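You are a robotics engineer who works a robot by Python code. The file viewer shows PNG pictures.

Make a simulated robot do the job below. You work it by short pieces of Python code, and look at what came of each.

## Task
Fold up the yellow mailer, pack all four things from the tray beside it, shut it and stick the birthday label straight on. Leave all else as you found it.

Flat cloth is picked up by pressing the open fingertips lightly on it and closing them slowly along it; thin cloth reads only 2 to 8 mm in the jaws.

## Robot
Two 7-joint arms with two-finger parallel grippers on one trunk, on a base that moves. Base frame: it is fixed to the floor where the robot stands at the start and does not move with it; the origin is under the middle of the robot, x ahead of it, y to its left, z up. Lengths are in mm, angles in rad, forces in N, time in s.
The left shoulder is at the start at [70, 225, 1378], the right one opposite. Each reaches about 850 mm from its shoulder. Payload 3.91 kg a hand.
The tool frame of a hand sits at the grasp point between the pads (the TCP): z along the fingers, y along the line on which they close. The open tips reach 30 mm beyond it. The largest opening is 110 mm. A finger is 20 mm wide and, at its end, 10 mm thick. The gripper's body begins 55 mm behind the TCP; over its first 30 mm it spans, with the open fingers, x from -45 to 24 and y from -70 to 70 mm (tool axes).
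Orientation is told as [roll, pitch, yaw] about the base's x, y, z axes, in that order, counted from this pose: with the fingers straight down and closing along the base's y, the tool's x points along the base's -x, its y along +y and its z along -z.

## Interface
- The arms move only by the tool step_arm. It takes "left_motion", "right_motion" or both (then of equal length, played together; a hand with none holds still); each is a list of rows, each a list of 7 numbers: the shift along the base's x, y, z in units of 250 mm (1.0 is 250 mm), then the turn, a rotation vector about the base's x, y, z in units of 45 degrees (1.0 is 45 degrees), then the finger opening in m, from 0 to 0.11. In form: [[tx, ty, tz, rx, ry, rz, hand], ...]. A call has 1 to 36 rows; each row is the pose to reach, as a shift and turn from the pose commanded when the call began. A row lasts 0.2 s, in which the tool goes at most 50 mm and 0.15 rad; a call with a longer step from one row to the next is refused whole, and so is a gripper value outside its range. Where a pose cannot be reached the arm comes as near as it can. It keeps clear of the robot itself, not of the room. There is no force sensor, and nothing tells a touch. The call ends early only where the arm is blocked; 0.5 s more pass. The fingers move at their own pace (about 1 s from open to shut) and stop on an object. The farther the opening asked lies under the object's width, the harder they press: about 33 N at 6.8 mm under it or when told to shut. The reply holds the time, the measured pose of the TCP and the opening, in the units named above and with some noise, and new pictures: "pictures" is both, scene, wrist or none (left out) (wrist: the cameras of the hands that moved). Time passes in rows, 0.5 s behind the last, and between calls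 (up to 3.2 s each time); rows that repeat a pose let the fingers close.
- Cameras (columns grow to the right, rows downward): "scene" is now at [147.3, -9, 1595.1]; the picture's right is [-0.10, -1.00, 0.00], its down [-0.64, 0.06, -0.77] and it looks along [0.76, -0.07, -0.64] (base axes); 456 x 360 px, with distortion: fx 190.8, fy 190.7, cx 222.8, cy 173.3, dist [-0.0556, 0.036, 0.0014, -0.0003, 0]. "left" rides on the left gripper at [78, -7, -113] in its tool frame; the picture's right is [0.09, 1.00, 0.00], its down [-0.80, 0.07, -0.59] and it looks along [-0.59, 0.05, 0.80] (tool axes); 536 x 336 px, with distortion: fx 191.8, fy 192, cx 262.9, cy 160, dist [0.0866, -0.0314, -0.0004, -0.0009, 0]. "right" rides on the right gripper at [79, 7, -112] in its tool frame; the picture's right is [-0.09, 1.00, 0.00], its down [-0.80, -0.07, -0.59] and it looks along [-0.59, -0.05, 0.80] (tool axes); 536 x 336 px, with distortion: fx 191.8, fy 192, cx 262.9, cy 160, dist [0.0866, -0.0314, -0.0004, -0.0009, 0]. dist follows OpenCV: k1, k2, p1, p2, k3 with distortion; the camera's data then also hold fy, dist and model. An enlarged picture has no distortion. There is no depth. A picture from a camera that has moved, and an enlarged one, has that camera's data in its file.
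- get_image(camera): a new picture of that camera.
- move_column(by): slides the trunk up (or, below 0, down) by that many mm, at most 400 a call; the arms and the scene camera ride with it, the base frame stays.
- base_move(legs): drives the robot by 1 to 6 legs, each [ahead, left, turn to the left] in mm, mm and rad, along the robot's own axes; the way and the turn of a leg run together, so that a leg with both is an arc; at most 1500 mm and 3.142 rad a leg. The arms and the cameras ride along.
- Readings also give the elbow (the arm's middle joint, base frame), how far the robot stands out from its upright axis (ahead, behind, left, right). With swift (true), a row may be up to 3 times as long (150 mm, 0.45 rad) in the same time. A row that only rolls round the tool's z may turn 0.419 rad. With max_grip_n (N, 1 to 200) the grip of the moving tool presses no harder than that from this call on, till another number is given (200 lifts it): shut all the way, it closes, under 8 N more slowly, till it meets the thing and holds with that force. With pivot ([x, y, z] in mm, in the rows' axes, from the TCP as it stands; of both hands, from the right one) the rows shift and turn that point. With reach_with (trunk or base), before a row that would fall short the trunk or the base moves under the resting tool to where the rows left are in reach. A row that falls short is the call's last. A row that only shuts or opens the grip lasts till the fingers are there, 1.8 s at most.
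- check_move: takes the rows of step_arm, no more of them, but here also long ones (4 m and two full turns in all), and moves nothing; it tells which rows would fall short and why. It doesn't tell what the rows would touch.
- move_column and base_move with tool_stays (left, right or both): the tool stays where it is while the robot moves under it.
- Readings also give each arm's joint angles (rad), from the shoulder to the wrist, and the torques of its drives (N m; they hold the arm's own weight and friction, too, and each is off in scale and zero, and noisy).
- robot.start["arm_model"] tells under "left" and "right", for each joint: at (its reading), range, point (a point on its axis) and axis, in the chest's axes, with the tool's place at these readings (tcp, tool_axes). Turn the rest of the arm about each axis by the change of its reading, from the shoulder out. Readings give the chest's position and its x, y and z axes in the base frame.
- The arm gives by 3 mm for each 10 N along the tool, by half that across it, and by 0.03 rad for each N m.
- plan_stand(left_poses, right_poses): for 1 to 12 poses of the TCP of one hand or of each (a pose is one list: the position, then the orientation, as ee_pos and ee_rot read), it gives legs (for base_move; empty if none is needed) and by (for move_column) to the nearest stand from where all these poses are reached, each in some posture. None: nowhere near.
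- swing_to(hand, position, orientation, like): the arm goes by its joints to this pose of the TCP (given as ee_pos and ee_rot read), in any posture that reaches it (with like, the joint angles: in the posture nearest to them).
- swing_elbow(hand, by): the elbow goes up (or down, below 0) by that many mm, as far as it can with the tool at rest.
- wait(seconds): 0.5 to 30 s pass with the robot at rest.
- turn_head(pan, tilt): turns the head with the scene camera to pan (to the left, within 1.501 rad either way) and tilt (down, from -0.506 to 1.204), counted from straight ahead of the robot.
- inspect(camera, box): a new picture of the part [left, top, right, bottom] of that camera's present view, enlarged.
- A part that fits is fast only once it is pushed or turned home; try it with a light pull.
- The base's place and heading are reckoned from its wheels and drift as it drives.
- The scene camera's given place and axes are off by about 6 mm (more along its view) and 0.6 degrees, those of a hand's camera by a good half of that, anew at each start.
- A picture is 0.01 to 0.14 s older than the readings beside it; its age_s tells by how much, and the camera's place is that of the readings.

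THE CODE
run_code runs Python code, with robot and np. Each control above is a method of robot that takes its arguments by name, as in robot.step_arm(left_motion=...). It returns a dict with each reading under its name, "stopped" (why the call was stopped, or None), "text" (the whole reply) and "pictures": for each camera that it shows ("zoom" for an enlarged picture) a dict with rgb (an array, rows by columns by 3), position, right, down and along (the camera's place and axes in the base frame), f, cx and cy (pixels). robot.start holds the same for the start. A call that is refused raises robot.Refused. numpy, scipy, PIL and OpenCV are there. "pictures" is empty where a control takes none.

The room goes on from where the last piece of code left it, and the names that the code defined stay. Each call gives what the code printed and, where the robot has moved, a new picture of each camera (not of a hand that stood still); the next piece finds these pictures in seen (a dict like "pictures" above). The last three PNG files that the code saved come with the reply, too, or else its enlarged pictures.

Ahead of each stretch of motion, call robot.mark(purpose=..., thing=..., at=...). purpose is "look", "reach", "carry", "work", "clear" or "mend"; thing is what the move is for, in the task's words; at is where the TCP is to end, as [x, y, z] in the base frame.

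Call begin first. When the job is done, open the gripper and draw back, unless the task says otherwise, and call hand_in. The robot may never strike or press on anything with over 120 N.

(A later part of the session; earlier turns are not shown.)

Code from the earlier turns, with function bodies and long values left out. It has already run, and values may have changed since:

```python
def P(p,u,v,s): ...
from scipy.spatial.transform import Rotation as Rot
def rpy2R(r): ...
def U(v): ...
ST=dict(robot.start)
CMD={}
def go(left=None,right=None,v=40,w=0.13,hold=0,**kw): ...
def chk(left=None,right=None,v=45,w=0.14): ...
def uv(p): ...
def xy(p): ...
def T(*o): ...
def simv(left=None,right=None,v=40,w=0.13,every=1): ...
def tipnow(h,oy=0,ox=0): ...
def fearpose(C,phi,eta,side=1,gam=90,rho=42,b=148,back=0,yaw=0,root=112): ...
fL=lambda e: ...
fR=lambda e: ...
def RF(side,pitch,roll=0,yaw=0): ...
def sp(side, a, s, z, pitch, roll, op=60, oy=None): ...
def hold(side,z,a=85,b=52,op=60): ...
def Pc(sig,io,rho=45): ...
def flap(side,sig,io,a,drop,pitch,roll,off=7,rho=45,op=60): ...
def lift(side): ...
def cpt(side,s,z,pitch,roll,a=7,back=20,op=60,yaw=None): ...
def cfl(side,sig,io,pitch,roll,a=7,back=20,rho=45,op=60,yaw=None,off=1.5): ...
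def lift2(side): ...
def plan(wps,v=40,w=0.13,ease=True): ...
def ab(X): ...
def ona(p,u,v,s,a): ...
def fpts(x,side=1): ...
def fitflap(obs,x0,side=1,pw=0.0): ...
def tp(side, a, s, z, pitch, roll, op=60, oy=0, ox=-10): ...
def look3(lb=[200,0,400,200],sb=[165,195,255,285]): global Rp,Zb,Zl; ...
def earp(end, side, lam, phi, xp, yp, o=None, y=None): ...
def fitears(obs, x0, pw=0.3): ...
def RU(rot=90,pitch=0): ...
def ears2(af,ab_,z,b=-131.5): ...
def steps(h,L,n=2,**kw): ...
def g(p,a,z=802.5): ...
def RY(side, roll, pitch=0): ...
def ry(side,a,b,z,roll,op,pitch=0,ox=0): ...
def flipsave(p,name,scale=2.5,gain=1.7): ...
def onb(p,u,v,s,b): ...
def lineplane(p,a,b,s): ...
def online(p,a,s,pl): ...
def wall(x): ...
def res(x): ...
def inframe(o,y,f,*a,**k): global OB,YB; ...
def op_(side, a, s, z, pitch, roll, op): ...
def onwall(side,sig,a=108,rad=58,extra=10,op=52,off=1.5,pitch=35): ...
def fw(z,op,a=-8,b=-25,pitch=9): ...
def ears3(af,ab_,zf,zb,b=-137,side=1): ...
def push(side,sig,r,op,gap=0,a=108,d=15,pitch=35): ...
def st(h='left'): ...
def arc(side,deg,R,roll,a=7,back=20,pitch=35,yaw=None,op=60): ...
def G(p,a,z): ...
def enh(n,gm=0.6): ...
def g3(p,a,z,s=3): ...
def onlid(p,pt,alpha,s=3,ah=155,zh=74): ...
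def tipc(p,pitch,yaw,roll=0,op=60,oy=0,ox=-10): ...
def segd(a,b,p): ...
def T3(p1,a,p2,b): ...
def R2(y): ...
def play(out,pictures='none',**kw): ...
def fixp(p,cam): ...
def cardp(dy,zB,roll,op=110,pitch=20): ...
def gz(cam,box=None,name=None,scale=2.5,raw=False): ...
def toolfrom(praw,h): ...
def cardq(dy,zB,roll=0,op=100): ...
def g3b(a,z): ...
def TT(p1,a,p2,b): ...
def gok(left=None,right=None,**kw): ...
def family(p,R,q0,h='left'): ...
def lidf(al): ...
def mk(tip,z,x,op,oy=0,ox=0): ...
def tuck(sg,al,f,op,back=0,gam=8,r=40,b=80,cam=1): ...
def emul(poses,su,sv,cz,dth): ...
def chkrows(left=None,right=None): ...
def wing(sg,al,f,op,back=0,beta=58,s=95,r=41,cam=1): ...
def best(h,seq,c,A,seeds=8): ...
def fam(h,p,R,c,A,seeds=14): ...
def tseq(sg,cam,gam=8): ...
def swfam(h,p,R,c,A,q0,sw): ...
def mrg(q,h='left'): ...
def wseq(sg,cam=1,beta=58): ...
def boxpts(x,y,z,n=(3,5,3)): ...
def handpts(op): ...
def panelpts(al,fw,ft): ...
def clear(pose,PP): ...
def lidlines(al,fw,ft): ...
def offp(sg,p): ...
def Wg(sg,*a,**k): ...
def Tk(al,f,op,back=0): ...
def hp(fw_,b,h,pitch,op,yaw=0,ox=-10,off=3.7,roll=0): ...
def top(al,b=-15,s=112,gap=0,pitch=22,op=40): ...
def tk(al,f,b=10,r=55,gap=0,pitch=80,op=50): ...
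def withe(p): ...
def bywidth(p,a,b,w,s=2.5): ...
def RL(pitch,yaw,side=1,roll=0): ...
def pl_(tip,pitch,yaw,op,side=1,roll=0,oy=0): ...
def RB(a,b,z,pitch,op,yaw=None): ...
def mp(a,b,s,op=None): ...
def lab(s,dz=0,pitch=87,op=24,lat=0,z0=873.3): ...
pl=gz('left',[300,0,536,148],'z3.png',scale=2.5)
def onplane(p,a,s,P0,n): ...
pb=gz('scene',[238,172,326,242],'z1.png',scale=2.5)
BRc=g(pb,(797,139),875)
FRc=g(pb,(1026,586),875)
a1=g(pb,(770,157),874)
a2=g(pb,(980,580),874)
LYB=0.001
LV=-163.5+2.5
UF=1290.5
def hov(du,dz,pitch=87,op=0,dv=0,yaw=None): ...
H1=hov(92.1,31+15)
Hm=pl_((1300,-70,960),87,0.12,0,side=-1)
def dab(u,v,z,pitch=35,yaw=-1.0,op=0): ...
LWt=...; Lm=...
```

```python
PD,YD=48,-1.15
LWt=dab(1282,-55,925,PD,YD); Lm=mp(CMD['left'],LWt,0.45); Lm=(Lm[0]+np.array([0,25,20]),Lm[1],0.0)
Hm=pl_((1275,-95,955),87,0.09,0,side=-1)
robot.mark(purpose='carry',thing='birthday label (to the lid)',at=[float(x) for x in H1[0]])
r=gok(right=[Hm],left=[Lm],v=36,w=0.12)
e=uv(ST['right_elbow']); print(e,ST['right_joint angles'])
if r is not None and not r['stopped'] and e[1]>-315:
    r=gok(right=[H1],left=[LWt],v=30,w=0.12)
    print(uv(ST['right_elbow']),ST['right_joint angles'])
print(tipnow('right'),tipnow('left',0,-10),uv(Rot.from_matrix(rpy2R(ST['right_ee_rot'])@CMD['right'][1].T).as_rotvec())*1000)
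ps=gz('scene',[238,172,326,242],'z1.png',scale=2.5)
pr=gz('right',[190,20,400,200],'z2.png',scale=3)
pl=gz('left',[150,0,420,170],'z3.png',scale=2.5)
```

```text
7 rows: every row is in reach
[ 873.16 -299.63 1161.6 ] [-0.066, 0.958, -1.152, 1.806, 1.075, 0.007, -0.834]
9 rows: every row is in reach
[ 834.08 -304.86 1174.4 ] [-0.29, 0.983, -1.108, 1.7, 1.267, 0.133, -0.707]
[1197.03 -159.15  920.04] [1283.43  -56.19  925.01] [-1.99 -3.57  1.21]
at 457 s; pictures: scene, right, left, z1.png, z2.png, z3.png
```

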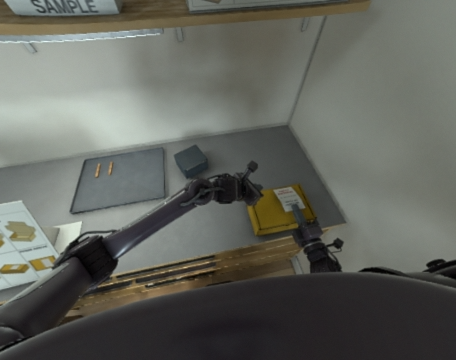

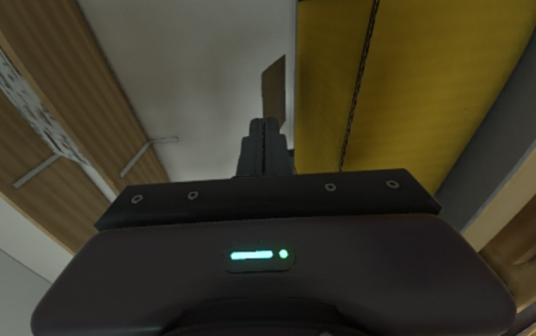

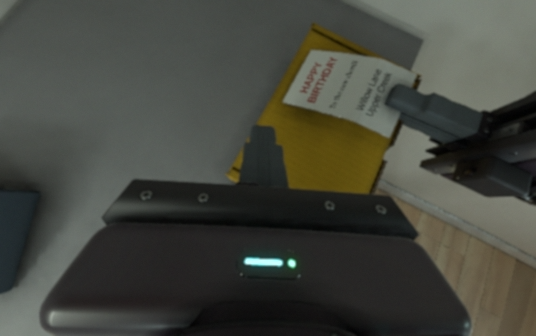

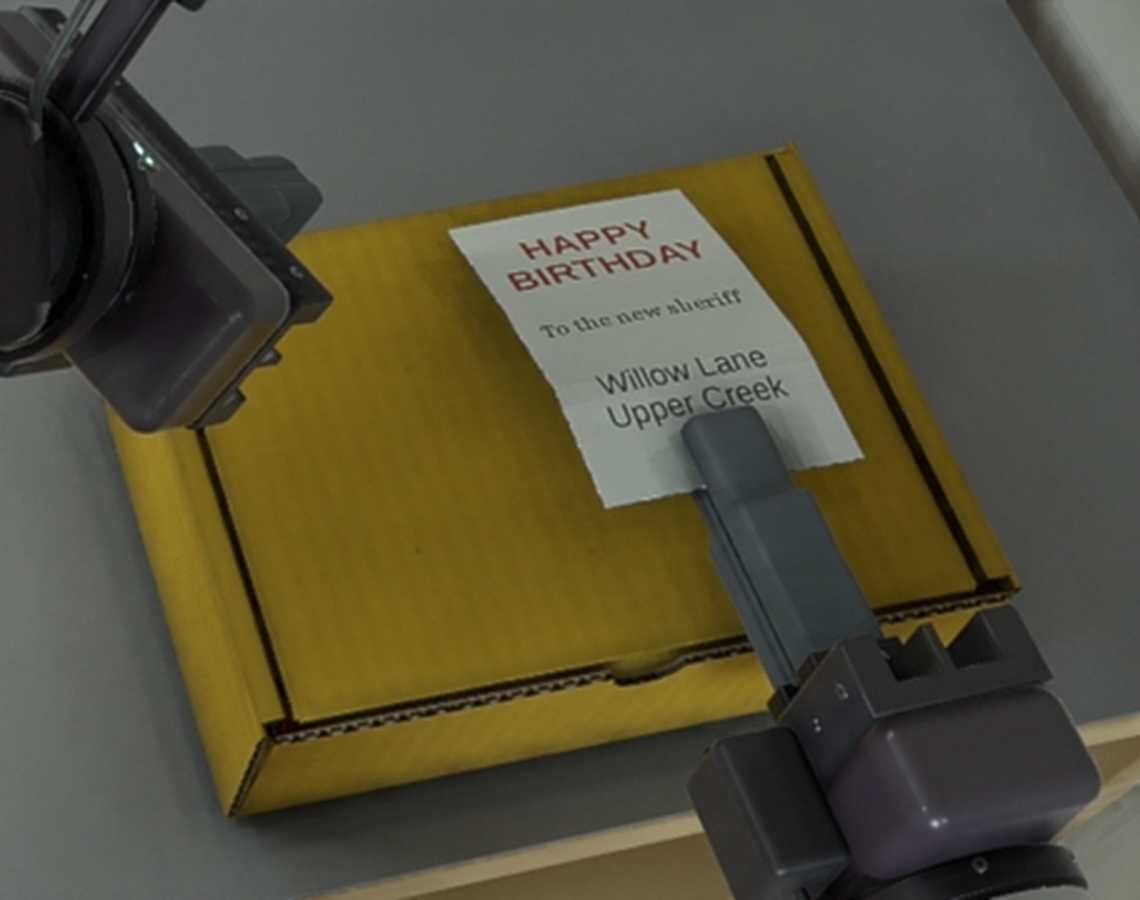

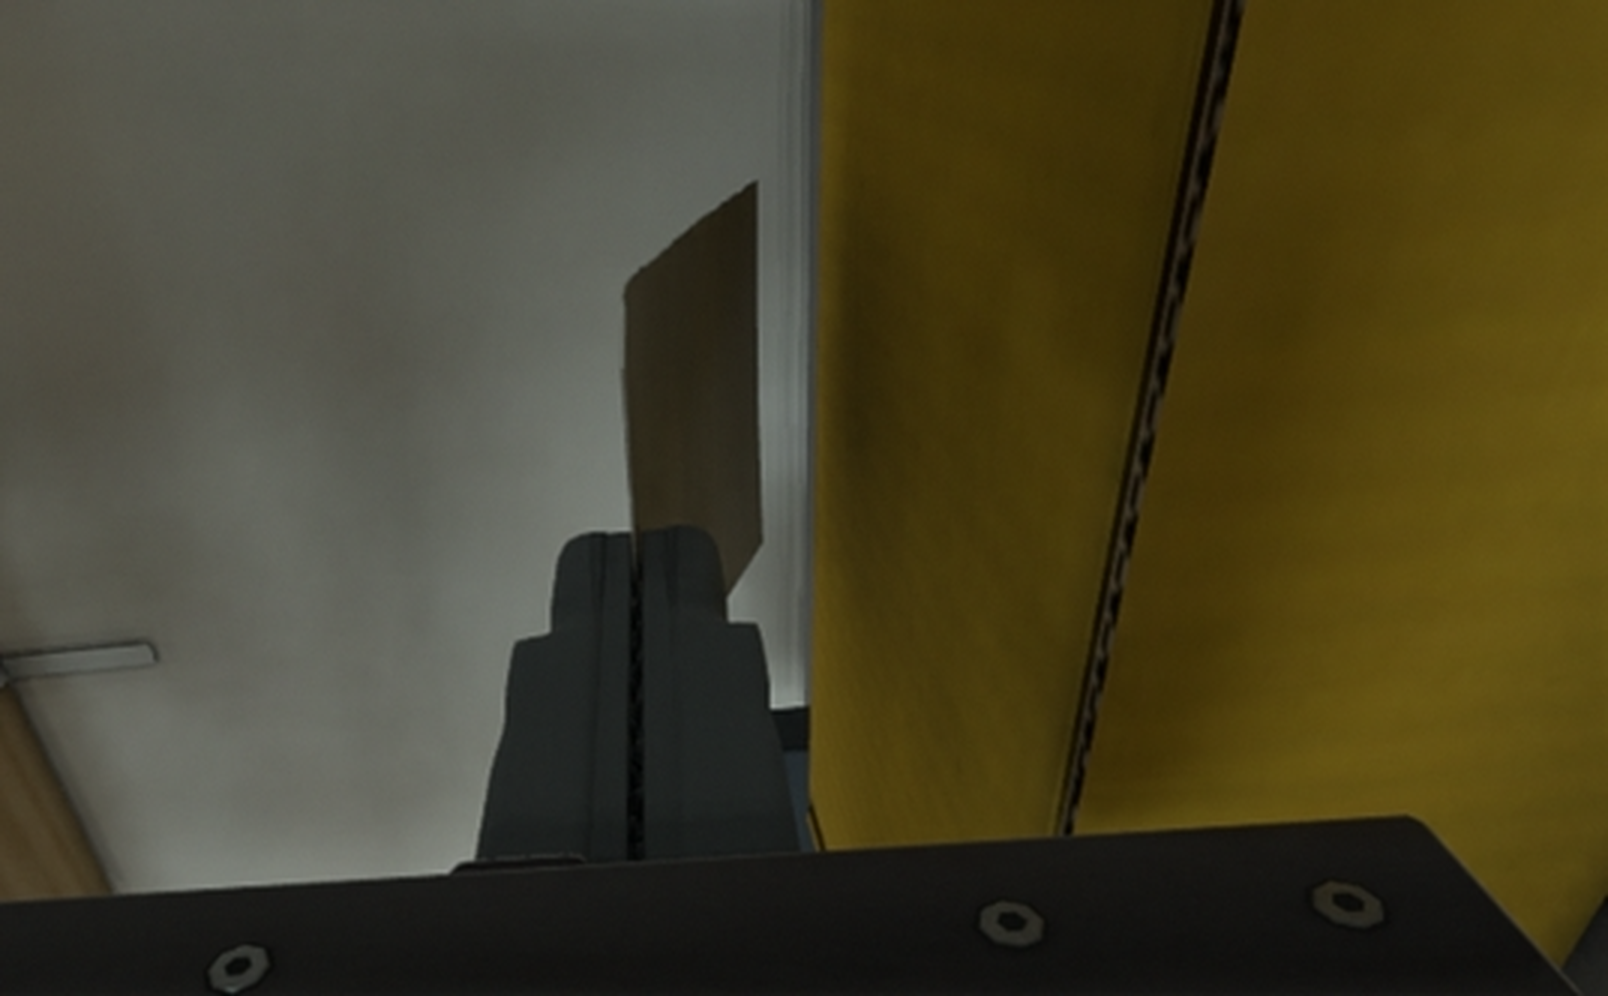

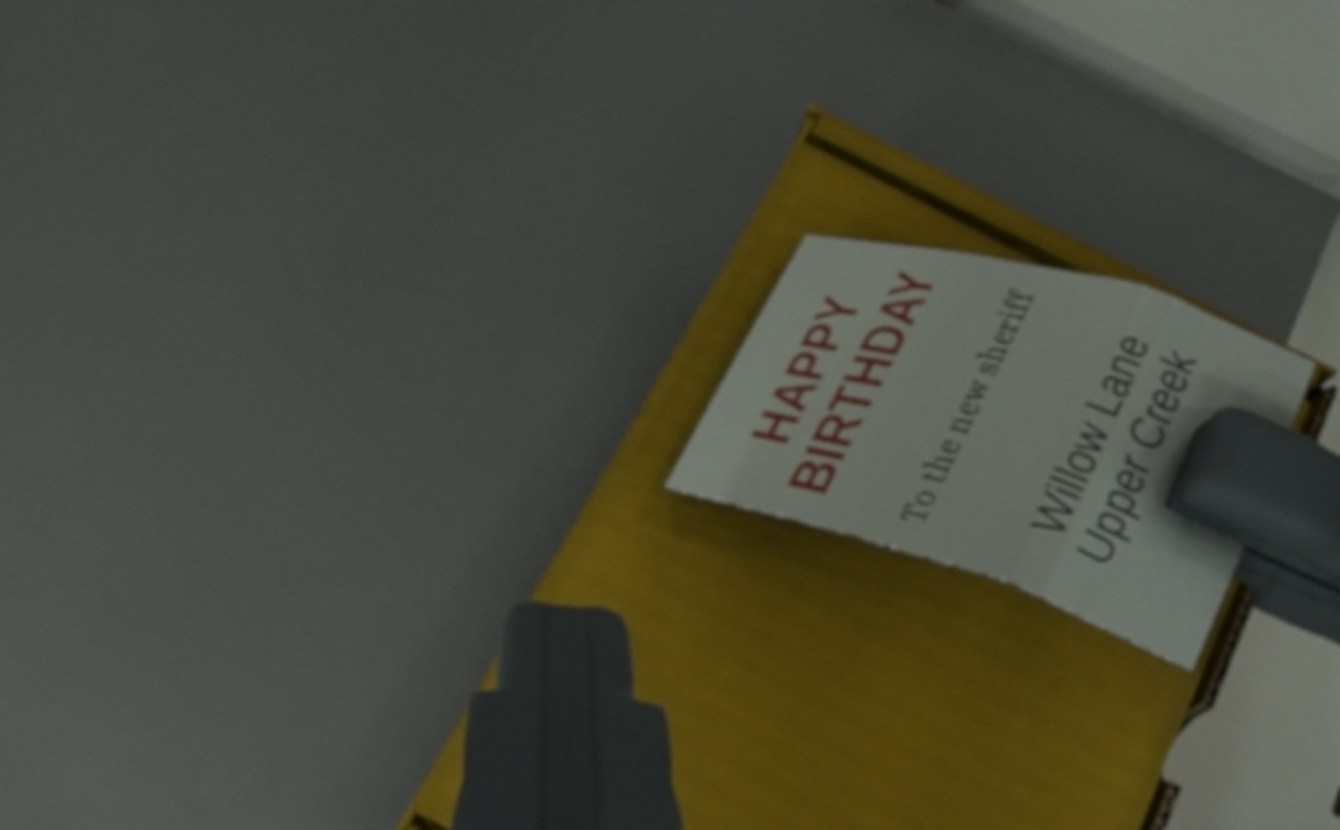

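```python
Q={}
for k,a,b in [('FR',(679,189),(805,234)),('FL',(448,231),(665,487)),('NL',(606,509),(1193,672)),('NR',(864,457),(1316,363)),('boxBR',(793,143),(812,104)),('boxFR',(1022,589),(1336,371))]:
    X,e=T(P(ps,*a,2.5),P(pl,*b,2.5)); Q[k]=X; print(k,X,e)
def ang(a,b): d=a-b; return round(float(np.arctan2(d[1],d[0])),4)
print('label long edges',ang(Q['FR'],Q['NR']),ang(Q['FL'],Q['NL']),'short',ang(Q['FL'],Q['FR'])-np.pi/2,ang(Q['NL'],Q['NR'])-np.pi/2,'box',ang(Q['boxBR'],Q['boxFR']))
print('scene only: far edge',ang(g(ps,(448,231),889),g(ps,(679,189),889))-np.pi/2,'near',ang(g(ps,(606,509),921),g(ps,(864,457),921))-np.pi/2)
print('lid back',ang(g(ps,(300,235),875),g(ps,(764,153),875))-np.pi/2,'lid front',ang(g(ps,(300,722),874),g(ps,(978,586),874))-np.pi/2,'lid L',ang(g(ps,(206,432),874),g(ps,(293,716),874)),'lid R',ang(g(ps,(766,159),874),g(ps,(977,582),874)))
print('box FL',g(ps,(262,724),875),'FR',g(ps,(1022,589),875),'BR',g(ps,(793,143),875))
print('right+scene FR',T(P(ps,679,189,2.5),P(pr,757,180,3)),'FL',T(P(ps,448,231,2.5),P(pr,763,542,3)))
print('right cam lid back edge z:',[onplane(pr,a,3,xy([1307,0,0]),xy([1.,0,0]))[2].round(1) for a in [(822,100),(811,700)]],'front wall top',[onplane(pr,a,3,xy([1153,0,0]),xy([1.,0,0]))[2].round(1) for a in [(1232,50),(1075,800)]])
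```

```text
FR [1293.53 -204.38  886.32] [2.3, 2.3]
FL [1292.57 -125.83  888.85] [1.8, 1.8]
NL [1184.02 -126.22  917.53] [2.3, 2.3]
NR [1184.11 -203.49  917.36] [2.8, 2.8]
boxBR [1310.64 -256.6   871.02] [2.4, 2.4]
boxFR [1153.42 -256.7   869.75] [3.0, 3.0]
label long edges -0.0082 0.0035 short 0.012103673205103416 0.001203673205103506 box 0.0006
scene only: far edge 0.00830367320510339 near 0.012403673205103383
lid back 0.004103673205103409 lid front 0.004303673205103387 lid L -0.0089 lid R -0.0005
box FL [1157.55  -26.9   875.  ] FR [1153.64 -256.72  875.  ] BR [1310.85 -256.2   875.  ]
right+scene FR (array([1291.47, -200.12,  890.77]), [3.6, 3.6]) FL (array([1290.23, -123.74,  890.93]), [3.2, 3.2])
right cam lid back edge z: [np.float64(873.1), np.float64(874.1)] front wall top [np.float64(870.3), np.float64(871.1)]
at 457 s; pictures: none, as the robot has not moved
```

```python
H2=hov(93.5,30,87,dv=1,yaw=-0.002); H3=hov(98.3,10.5,78,dv=1,yaw=-0.002)
robot.mark(purpose='carry',thing='birthday label (lay it on the lid)',at=[float(x) for x in H3[0]])
r=gok(right=[H2,H3],v=[7,5],w=0.04)
print(tipnow('right'),uv(Rot.from_matrix(rpy2R(ST['right_ee_rot'])@CMD['right'][1].T).as_rotvec())*1000,uv(ST['right_elbow']))
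ps=gz('scene',[238,172,326,242],'z1.png',scale=2.5)
pr=gz('right',[190,20,400,200],'z2.png',scale=3)
pl=gz('left',[220,10,440,150],'z3.png',scale=2.5)
```

```text
7 rows: every row is in reach
[1192.96 -158.84  885.81] [ 1.   -1.65 -1.8 ] [ 824.49 -308.58 1177.9 ]
at 459 s; pictures: scene, right, z1.png, z2.png, z3.png
```

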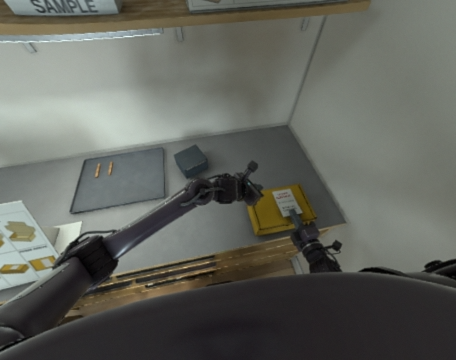

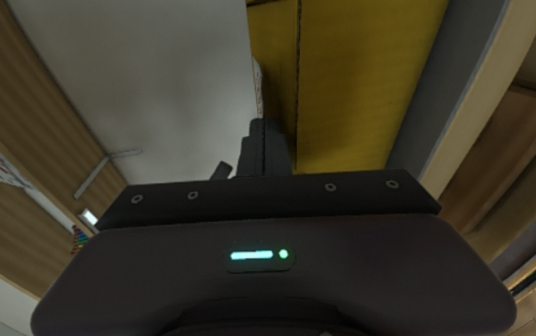

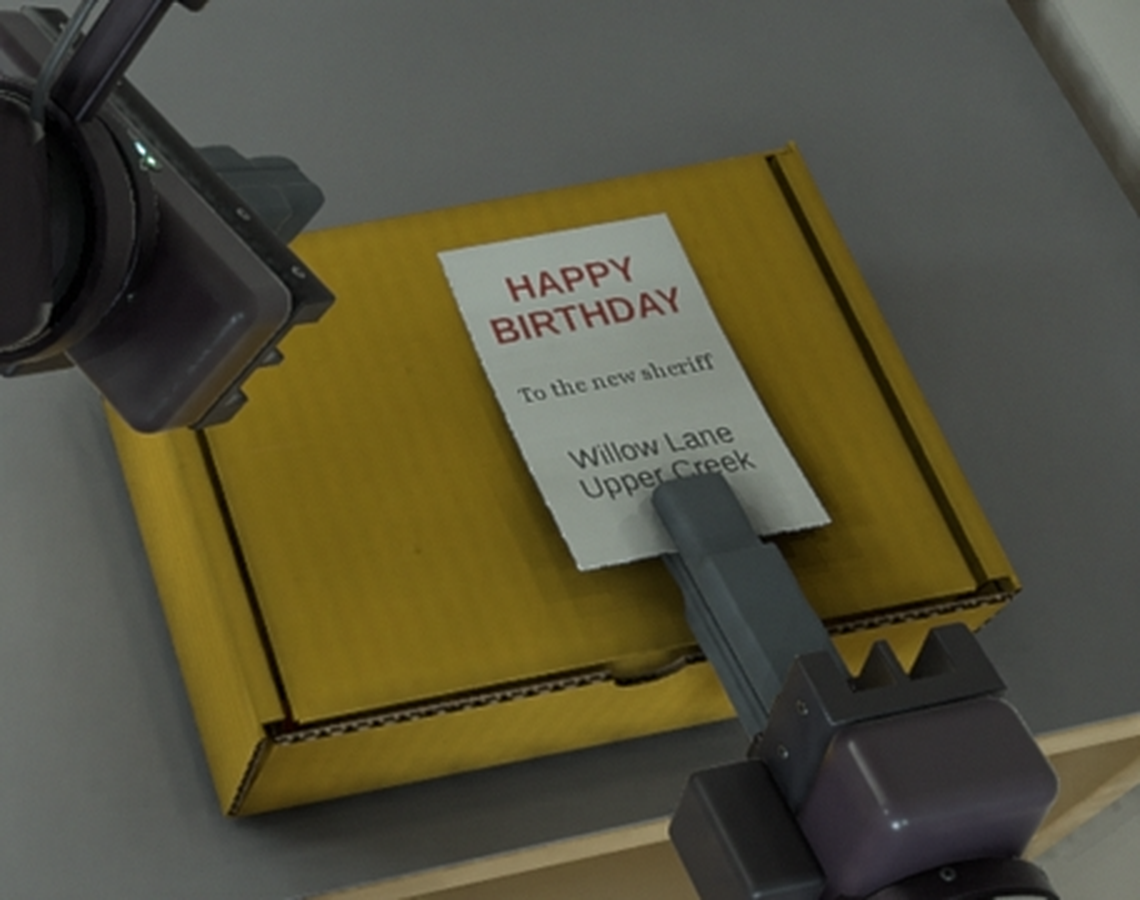

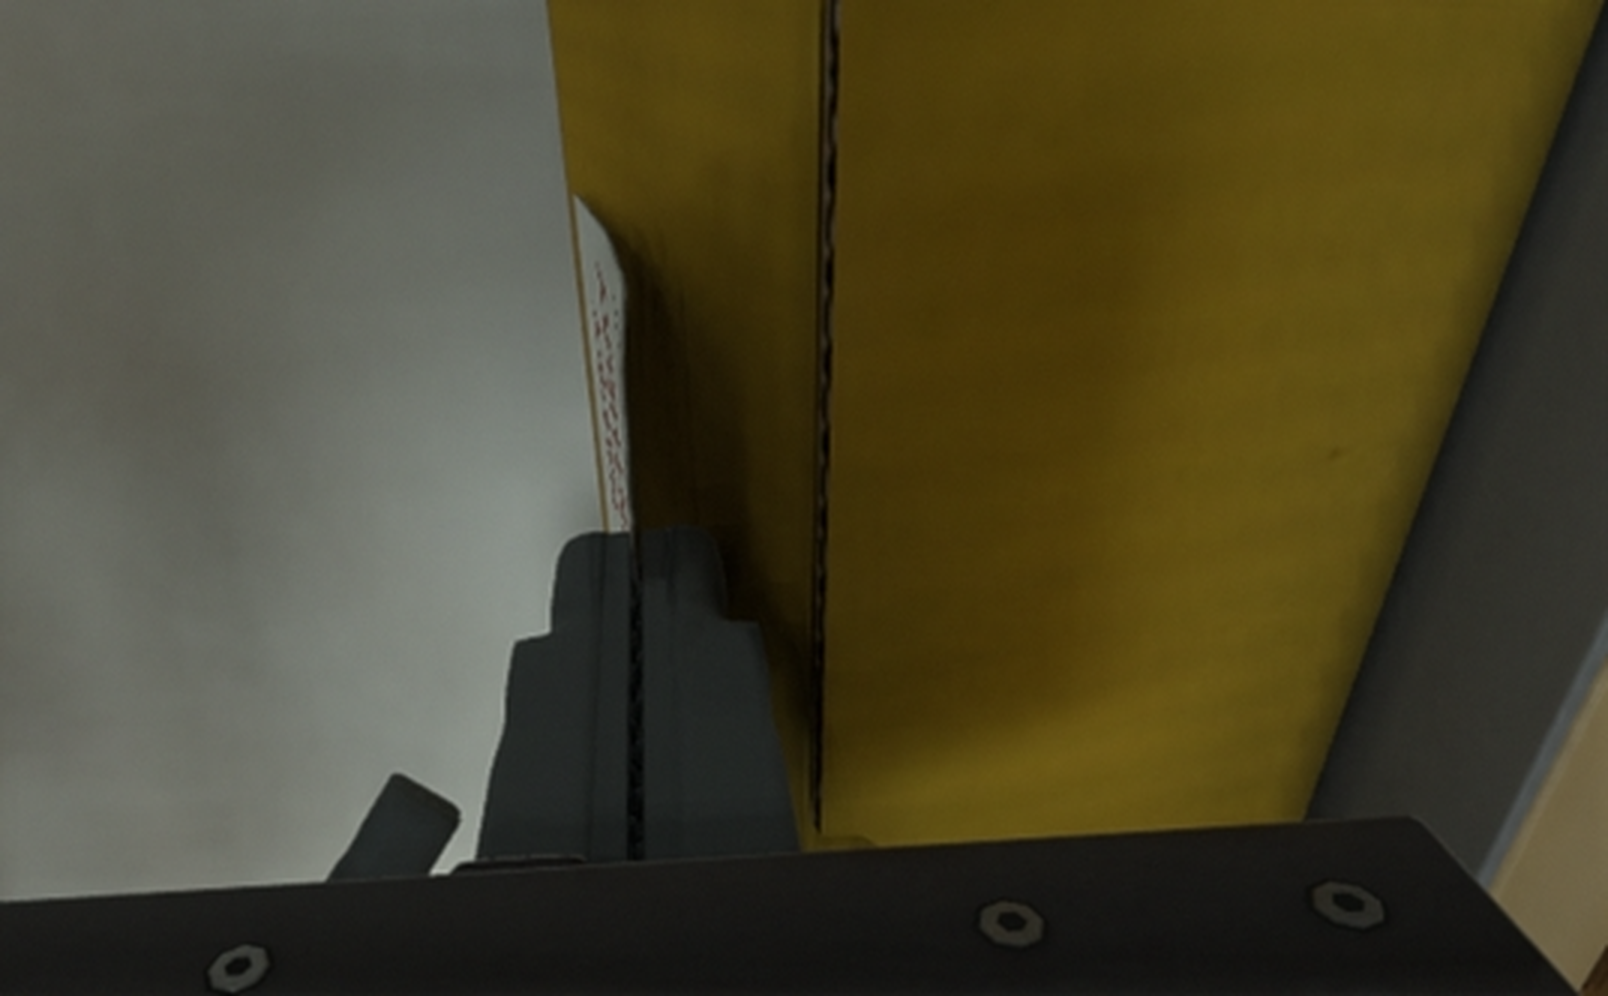

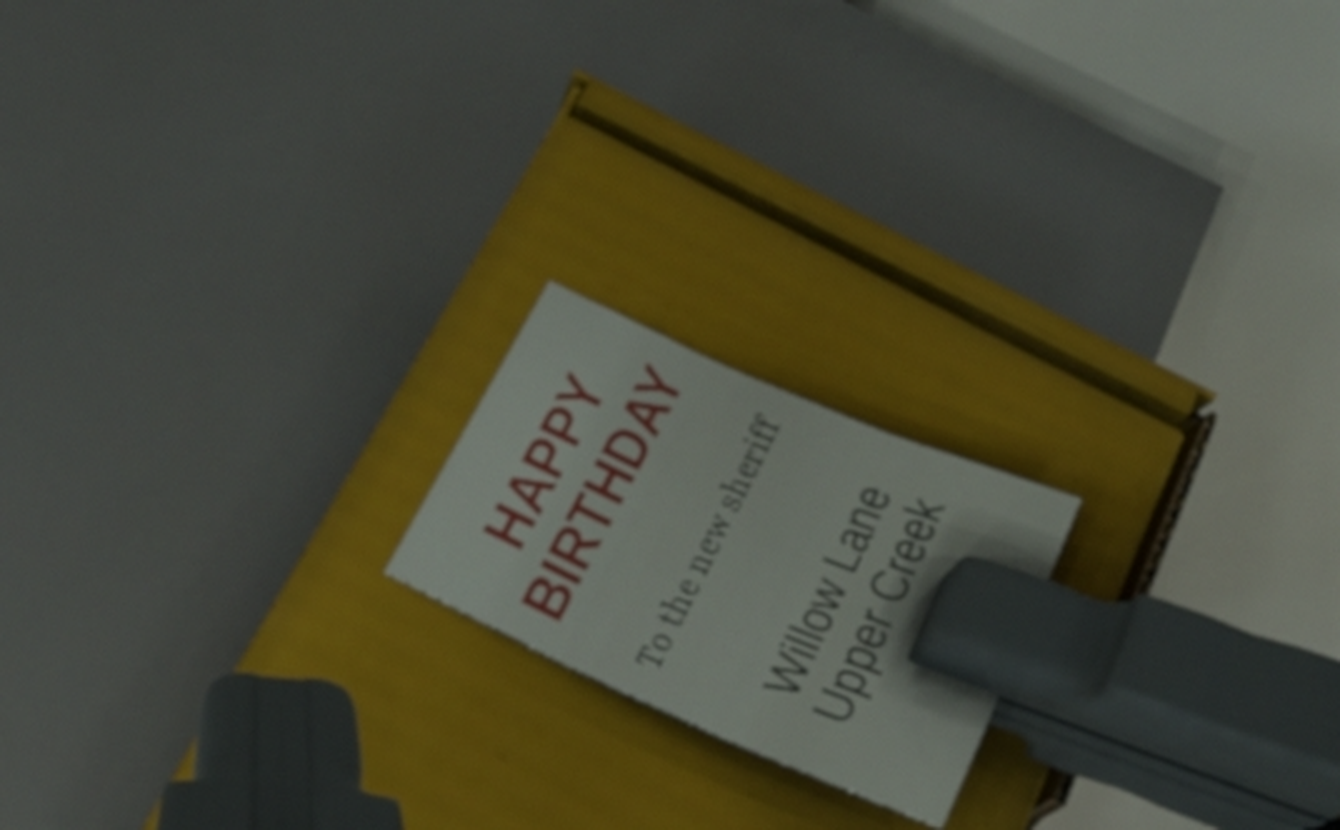

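```python
FLc=g(ps,(438,253),875);FRc=g(ps,(665,213),875); print(FLc,FRc,'far edge',ang(FLc,FRc)-np.pi/2)
for k,a,b in [('FR',(665,213),(550,280)),('FL',(438,253),(385,573)),('NR',(831,522),(1082,498))]:
    print(k,T(P(ps,*a,2.5),P(pl,*b,2.5)))
print('left cam: far edge',ang(g(pl,(385,573),873),g(pl,(550,280),873))-np.pi/2,'lid back',ang(g(pl,(250,650),873),g(pl,(565,105),873))-np.pi/2, g(pl,(385,573),873),g(pl,(550,280),873))
D1=[dab(1276,-150,890,PD,YD),dab(1276,-163,878,PD,YD),dab(1276,-163,868,PD,YD)]
robot.mark(purpose='work',thing='birthday label (press its far end down)',at=[float(x) for x in D1[-1][0]])
r=gok(left=D1,v=[28,10,4])
print(tipnow('left',0,-10),uv(np.array(ST['left_ee_pos'])-CMD['left'][0]),ST['left_joint torques'])
ps=gz('scene',[238,172,326,242],'z1.png',scale=2.5)
pr=gz('right',[190,20,400,200],'z2.png',scale=3)
pl=gz('left',[150,30,420,200],'z3.png',scale=2.5)
```

```text
[1293.32 -127.64  875.  ] [1293.4  -204.48  875.  ] far edge 0.001103673205103517
FR (array([1292.98, -203.82,  871.41]), [2.7, 2.7])
FL (array([1292.7 , -125.53,  873.97]), [2.4, 2.4])
NR (array([1178.68, -202.84,  884.46]), [3.1, 3.1])
left cam: far edge -0.010896326794896494 lid back -0.007796326794896613 [1292.11 -123.37  873.  ] [1291.29 -199.36  873.  ]
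9 rows: every row is in reach
[1277.81 -165.71  875.34] [ 1.64 -2.33  7.09] [6.94, -3.22, 2.95, 3.56, -0.4, -1.27, 0.06]
at 461 s; pictures: scene, left, z1.png, z2.png, z3.png
```

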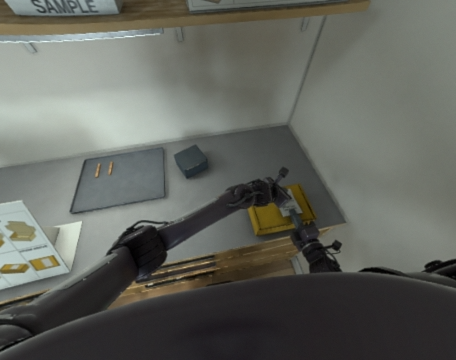

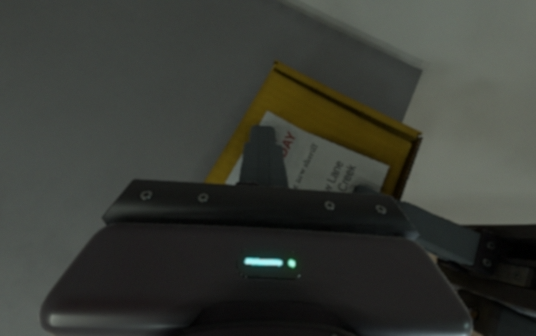

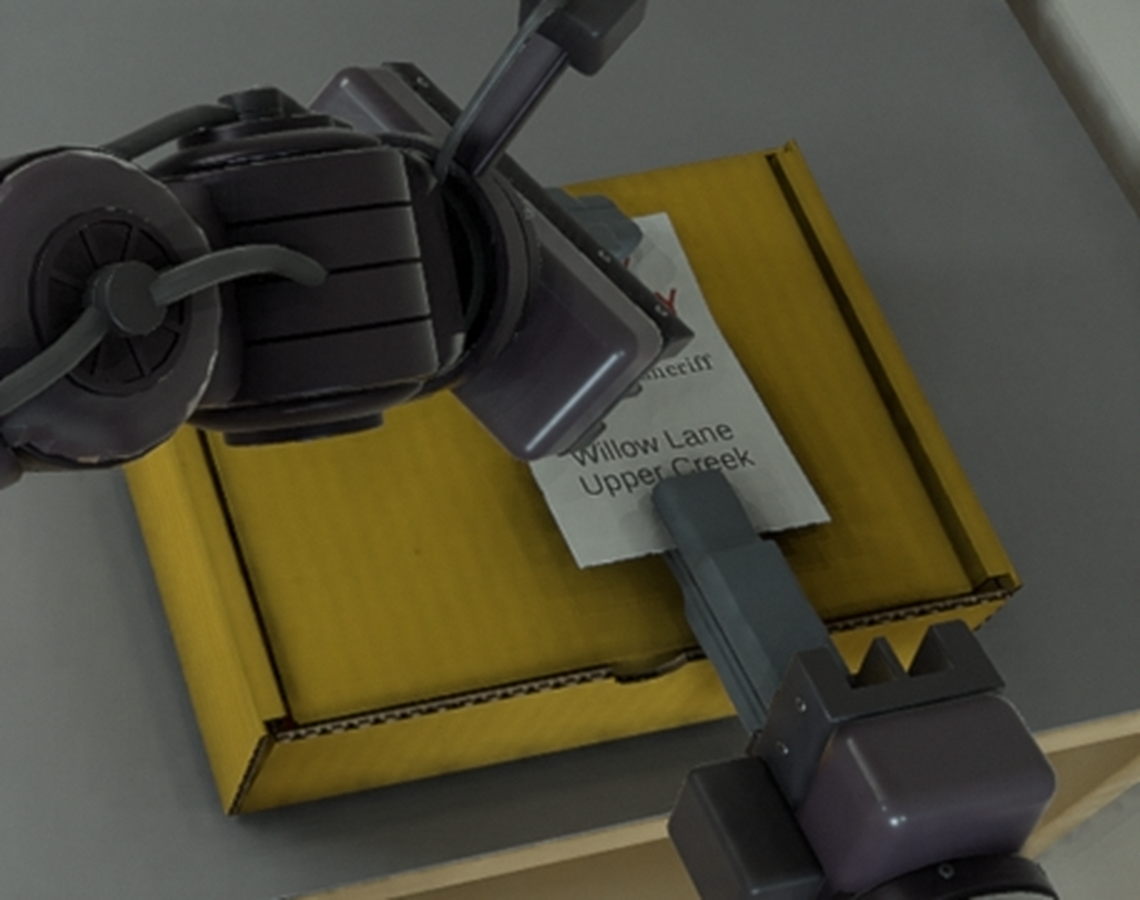

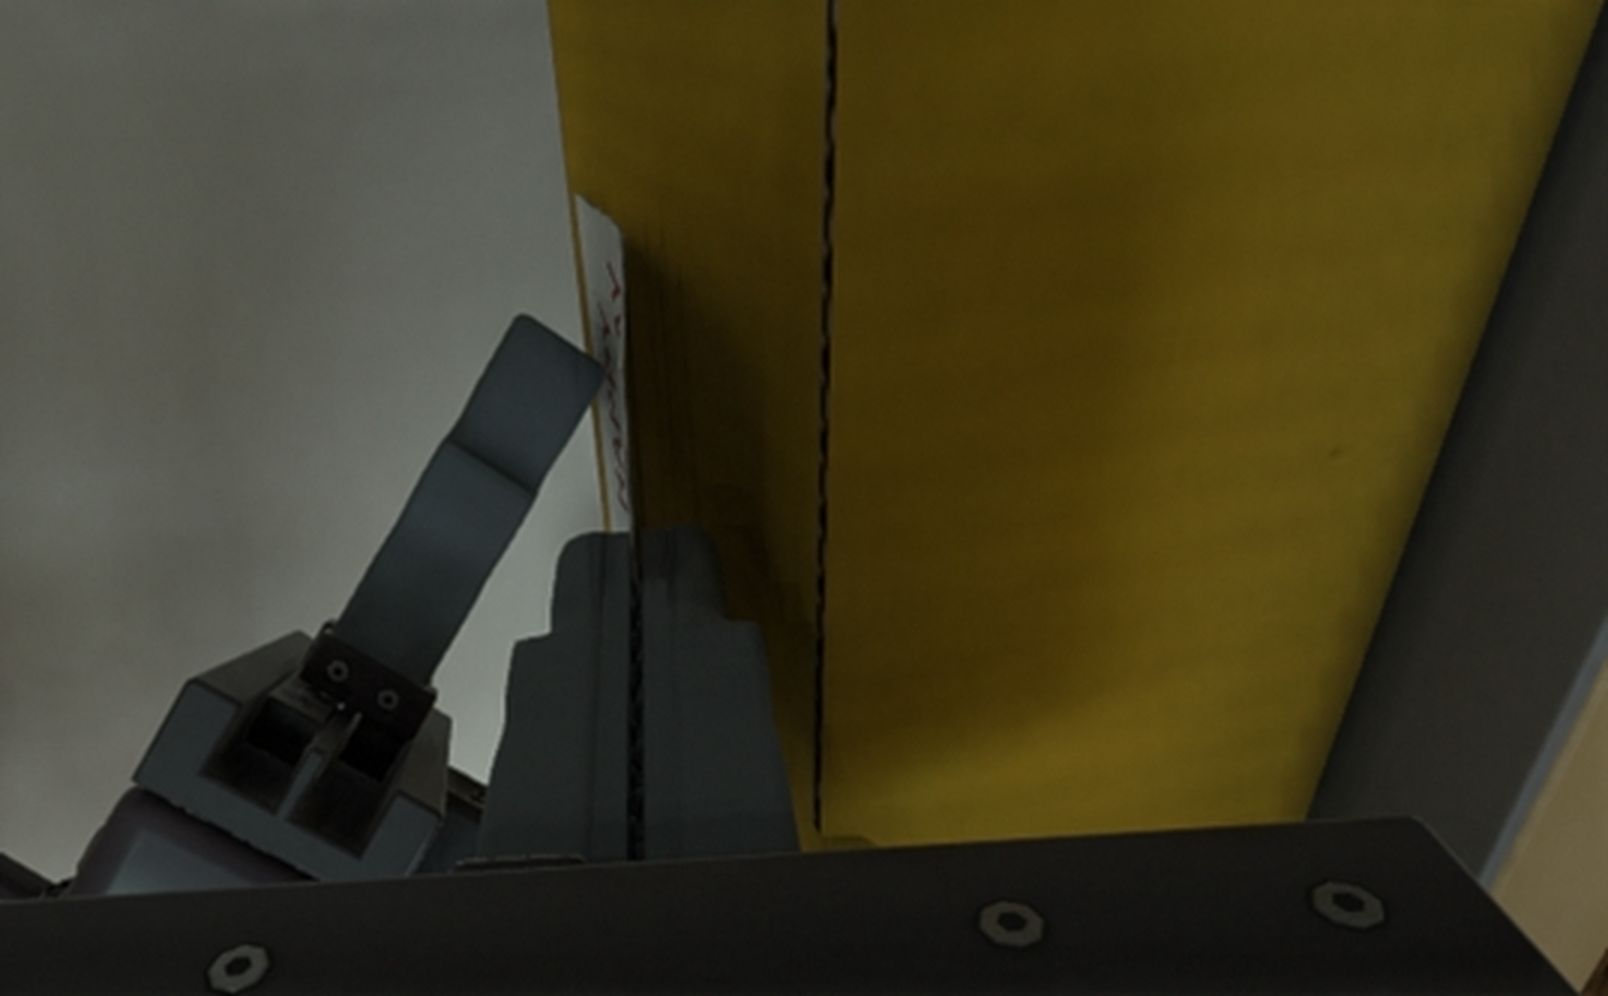

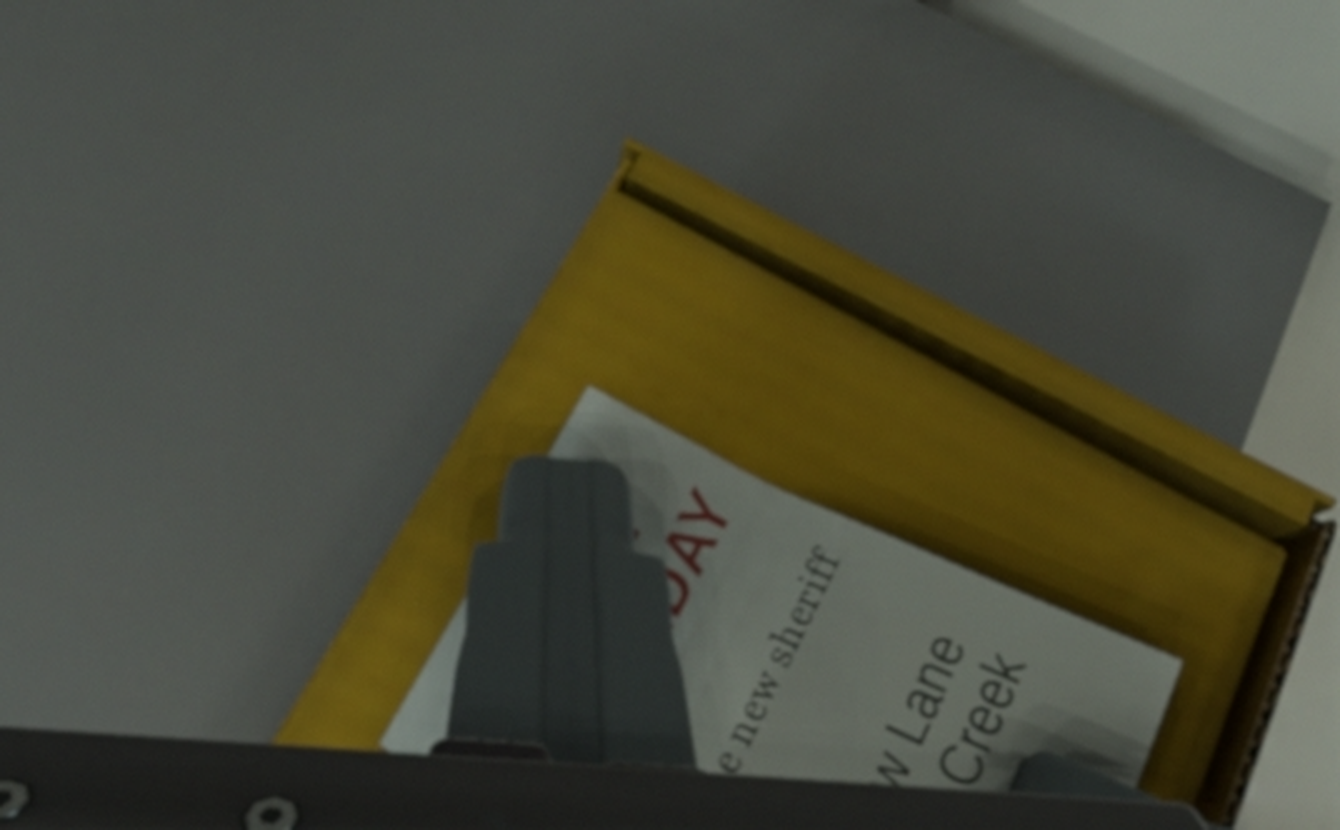

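```python
O1=hov(98.3,12,78,op=9,dv=1,yaw=-0.002)
O2=pl_((1160,-160,890),78,0,9,side=-1); O3=pl_((1136,-162,884),80,0,9,side=-1); O4=pl_((1138,-165,858),83,0,9,side=-1); O5=pl_((1149.5,-165,853),84,0,9,side=-1)
print(chk(right=[O1,O2,O3,O4,O5])['text'])
robot.mark(purpose='clear',thing='birthday label (let go of its near end)',at=[float(x) for x in O3[0]])
r=play({'right':[list(O1)]*3})
print(ST['right_opening'])
if ST['right_opening']>6:
    r=go(right=[O2,O3],v=[10,20])
print(tipnow('right'),uv(ST['right_elbow']))
ps=gz('scene',[238,172,326,242],'z1.png',scale=2.5)
pr=gz('right',[190,20,400,200],'z2.png',scale=3)
pl=gz('left',[200,50,430,200],'z3.png',scale=2.5)
```

```text
5 rows: every row is in reach
every row is in reach
8.0
[1136.7  -161.12  883.02] [ 803.19 -302.17 1178.9 ]
at 464 s; pictures: scene, right, z1.png, z2.png, z3.png
```

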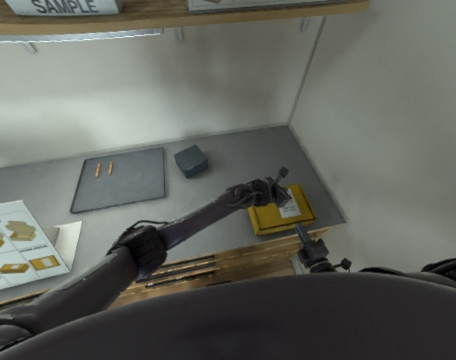

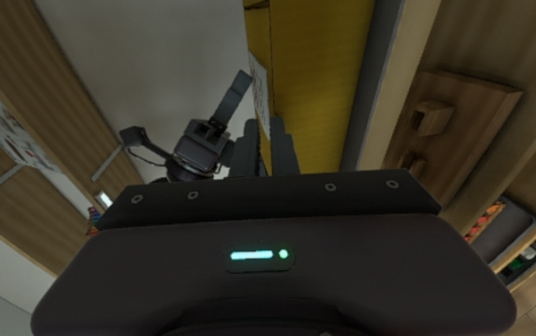

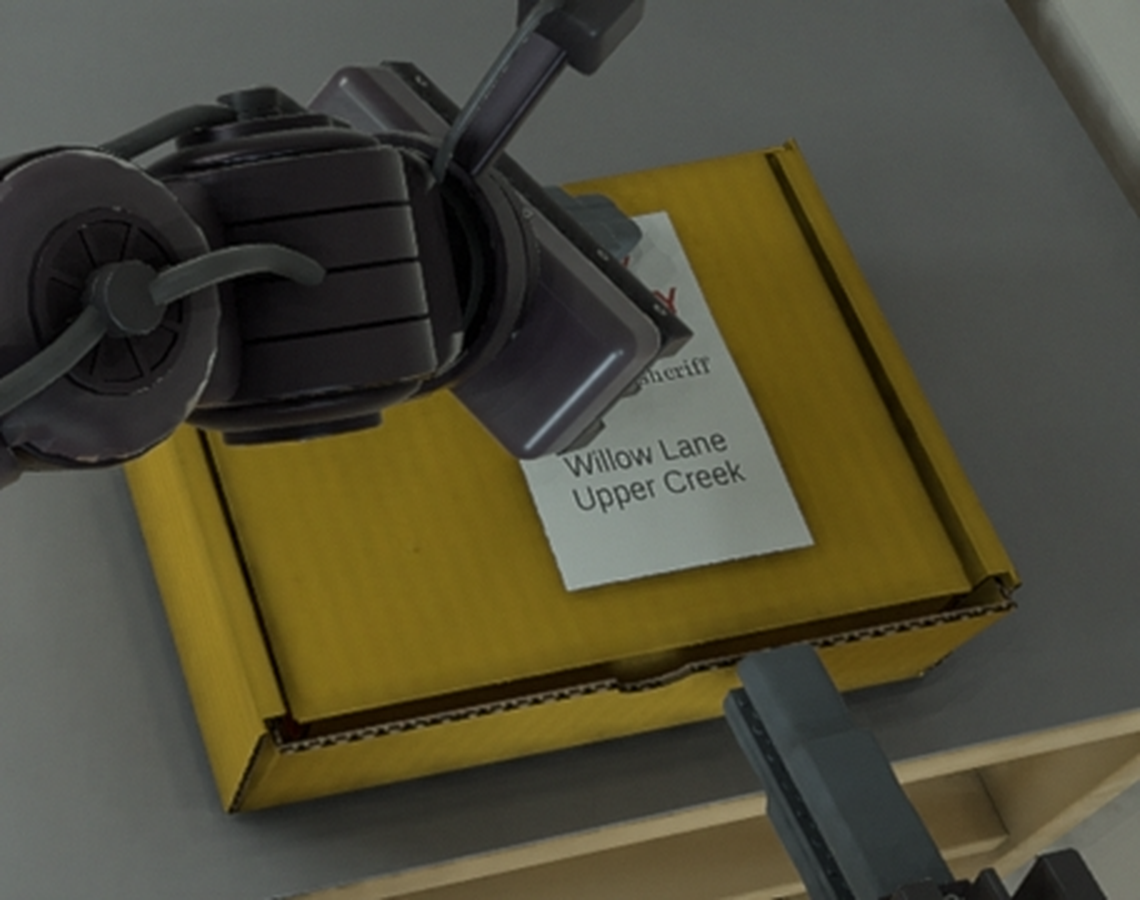

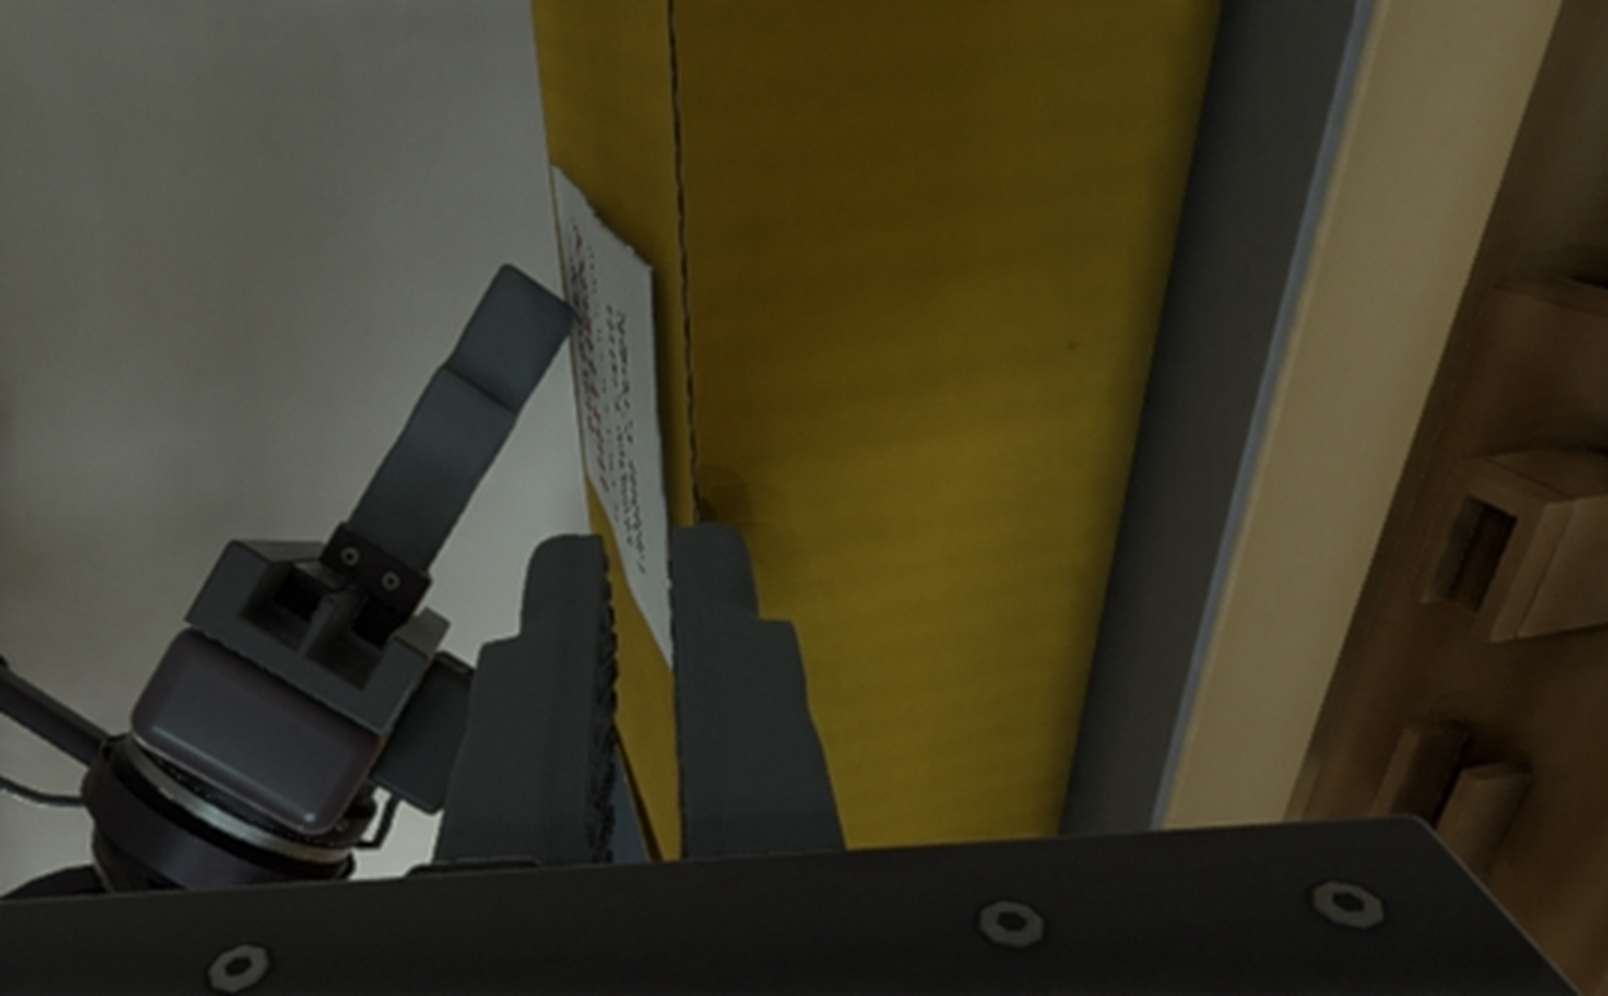

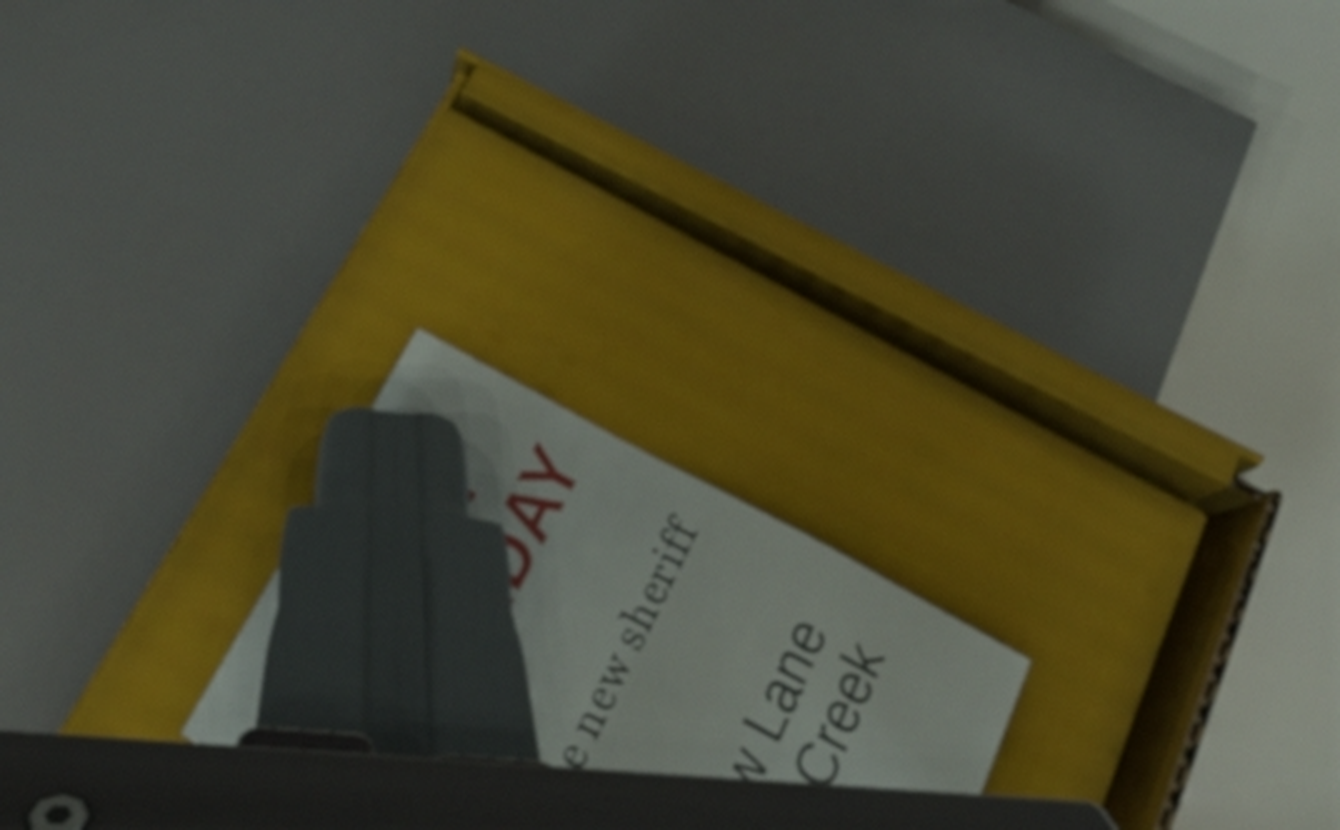

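```python
print('wall top now',g(ps,(1016,606),875),g(ps,(279,751),875),'side wall end',g(ps,(1022,587),875))
O4=pl_((1136,-163,860),83,0,9,side=-1); O5=pl_((1151,-163,854),84,0,9,side=-1)
robot.mark(purpose='mend',thing='front wall of the yellow mailer (push upright and steady it)',at=[float(x) for x in O5[0]])
r=go(right=[O4,O5],v=[20,6])
print(tipnow('right'),uv(np.array(ST['right_ee_pos'])-CMD['right'][0]),uv(ST['right_elbow']))
ps=gz('scene',[238,172,326,242],'z1.png',scale=2.5)
pr=gz('right',[190,20,400,200],'z2.png',scale=3)
pl=gz('left',[200,50,430,200],'z3.png',scale=2.5)
```

```text
wall top now [1147.74 -252.55  875.  ] [1147.86  -29.43  875.  ] side wall end [1152.79 -257.03  875.  ]
[1149.02 -162.56  854.91] [-2.    0.43  0.76] [ 795.96 -265.39 1145.3 ]
at 465 s; pictures: scene, right, z1.png, z2.png, z3.png
```

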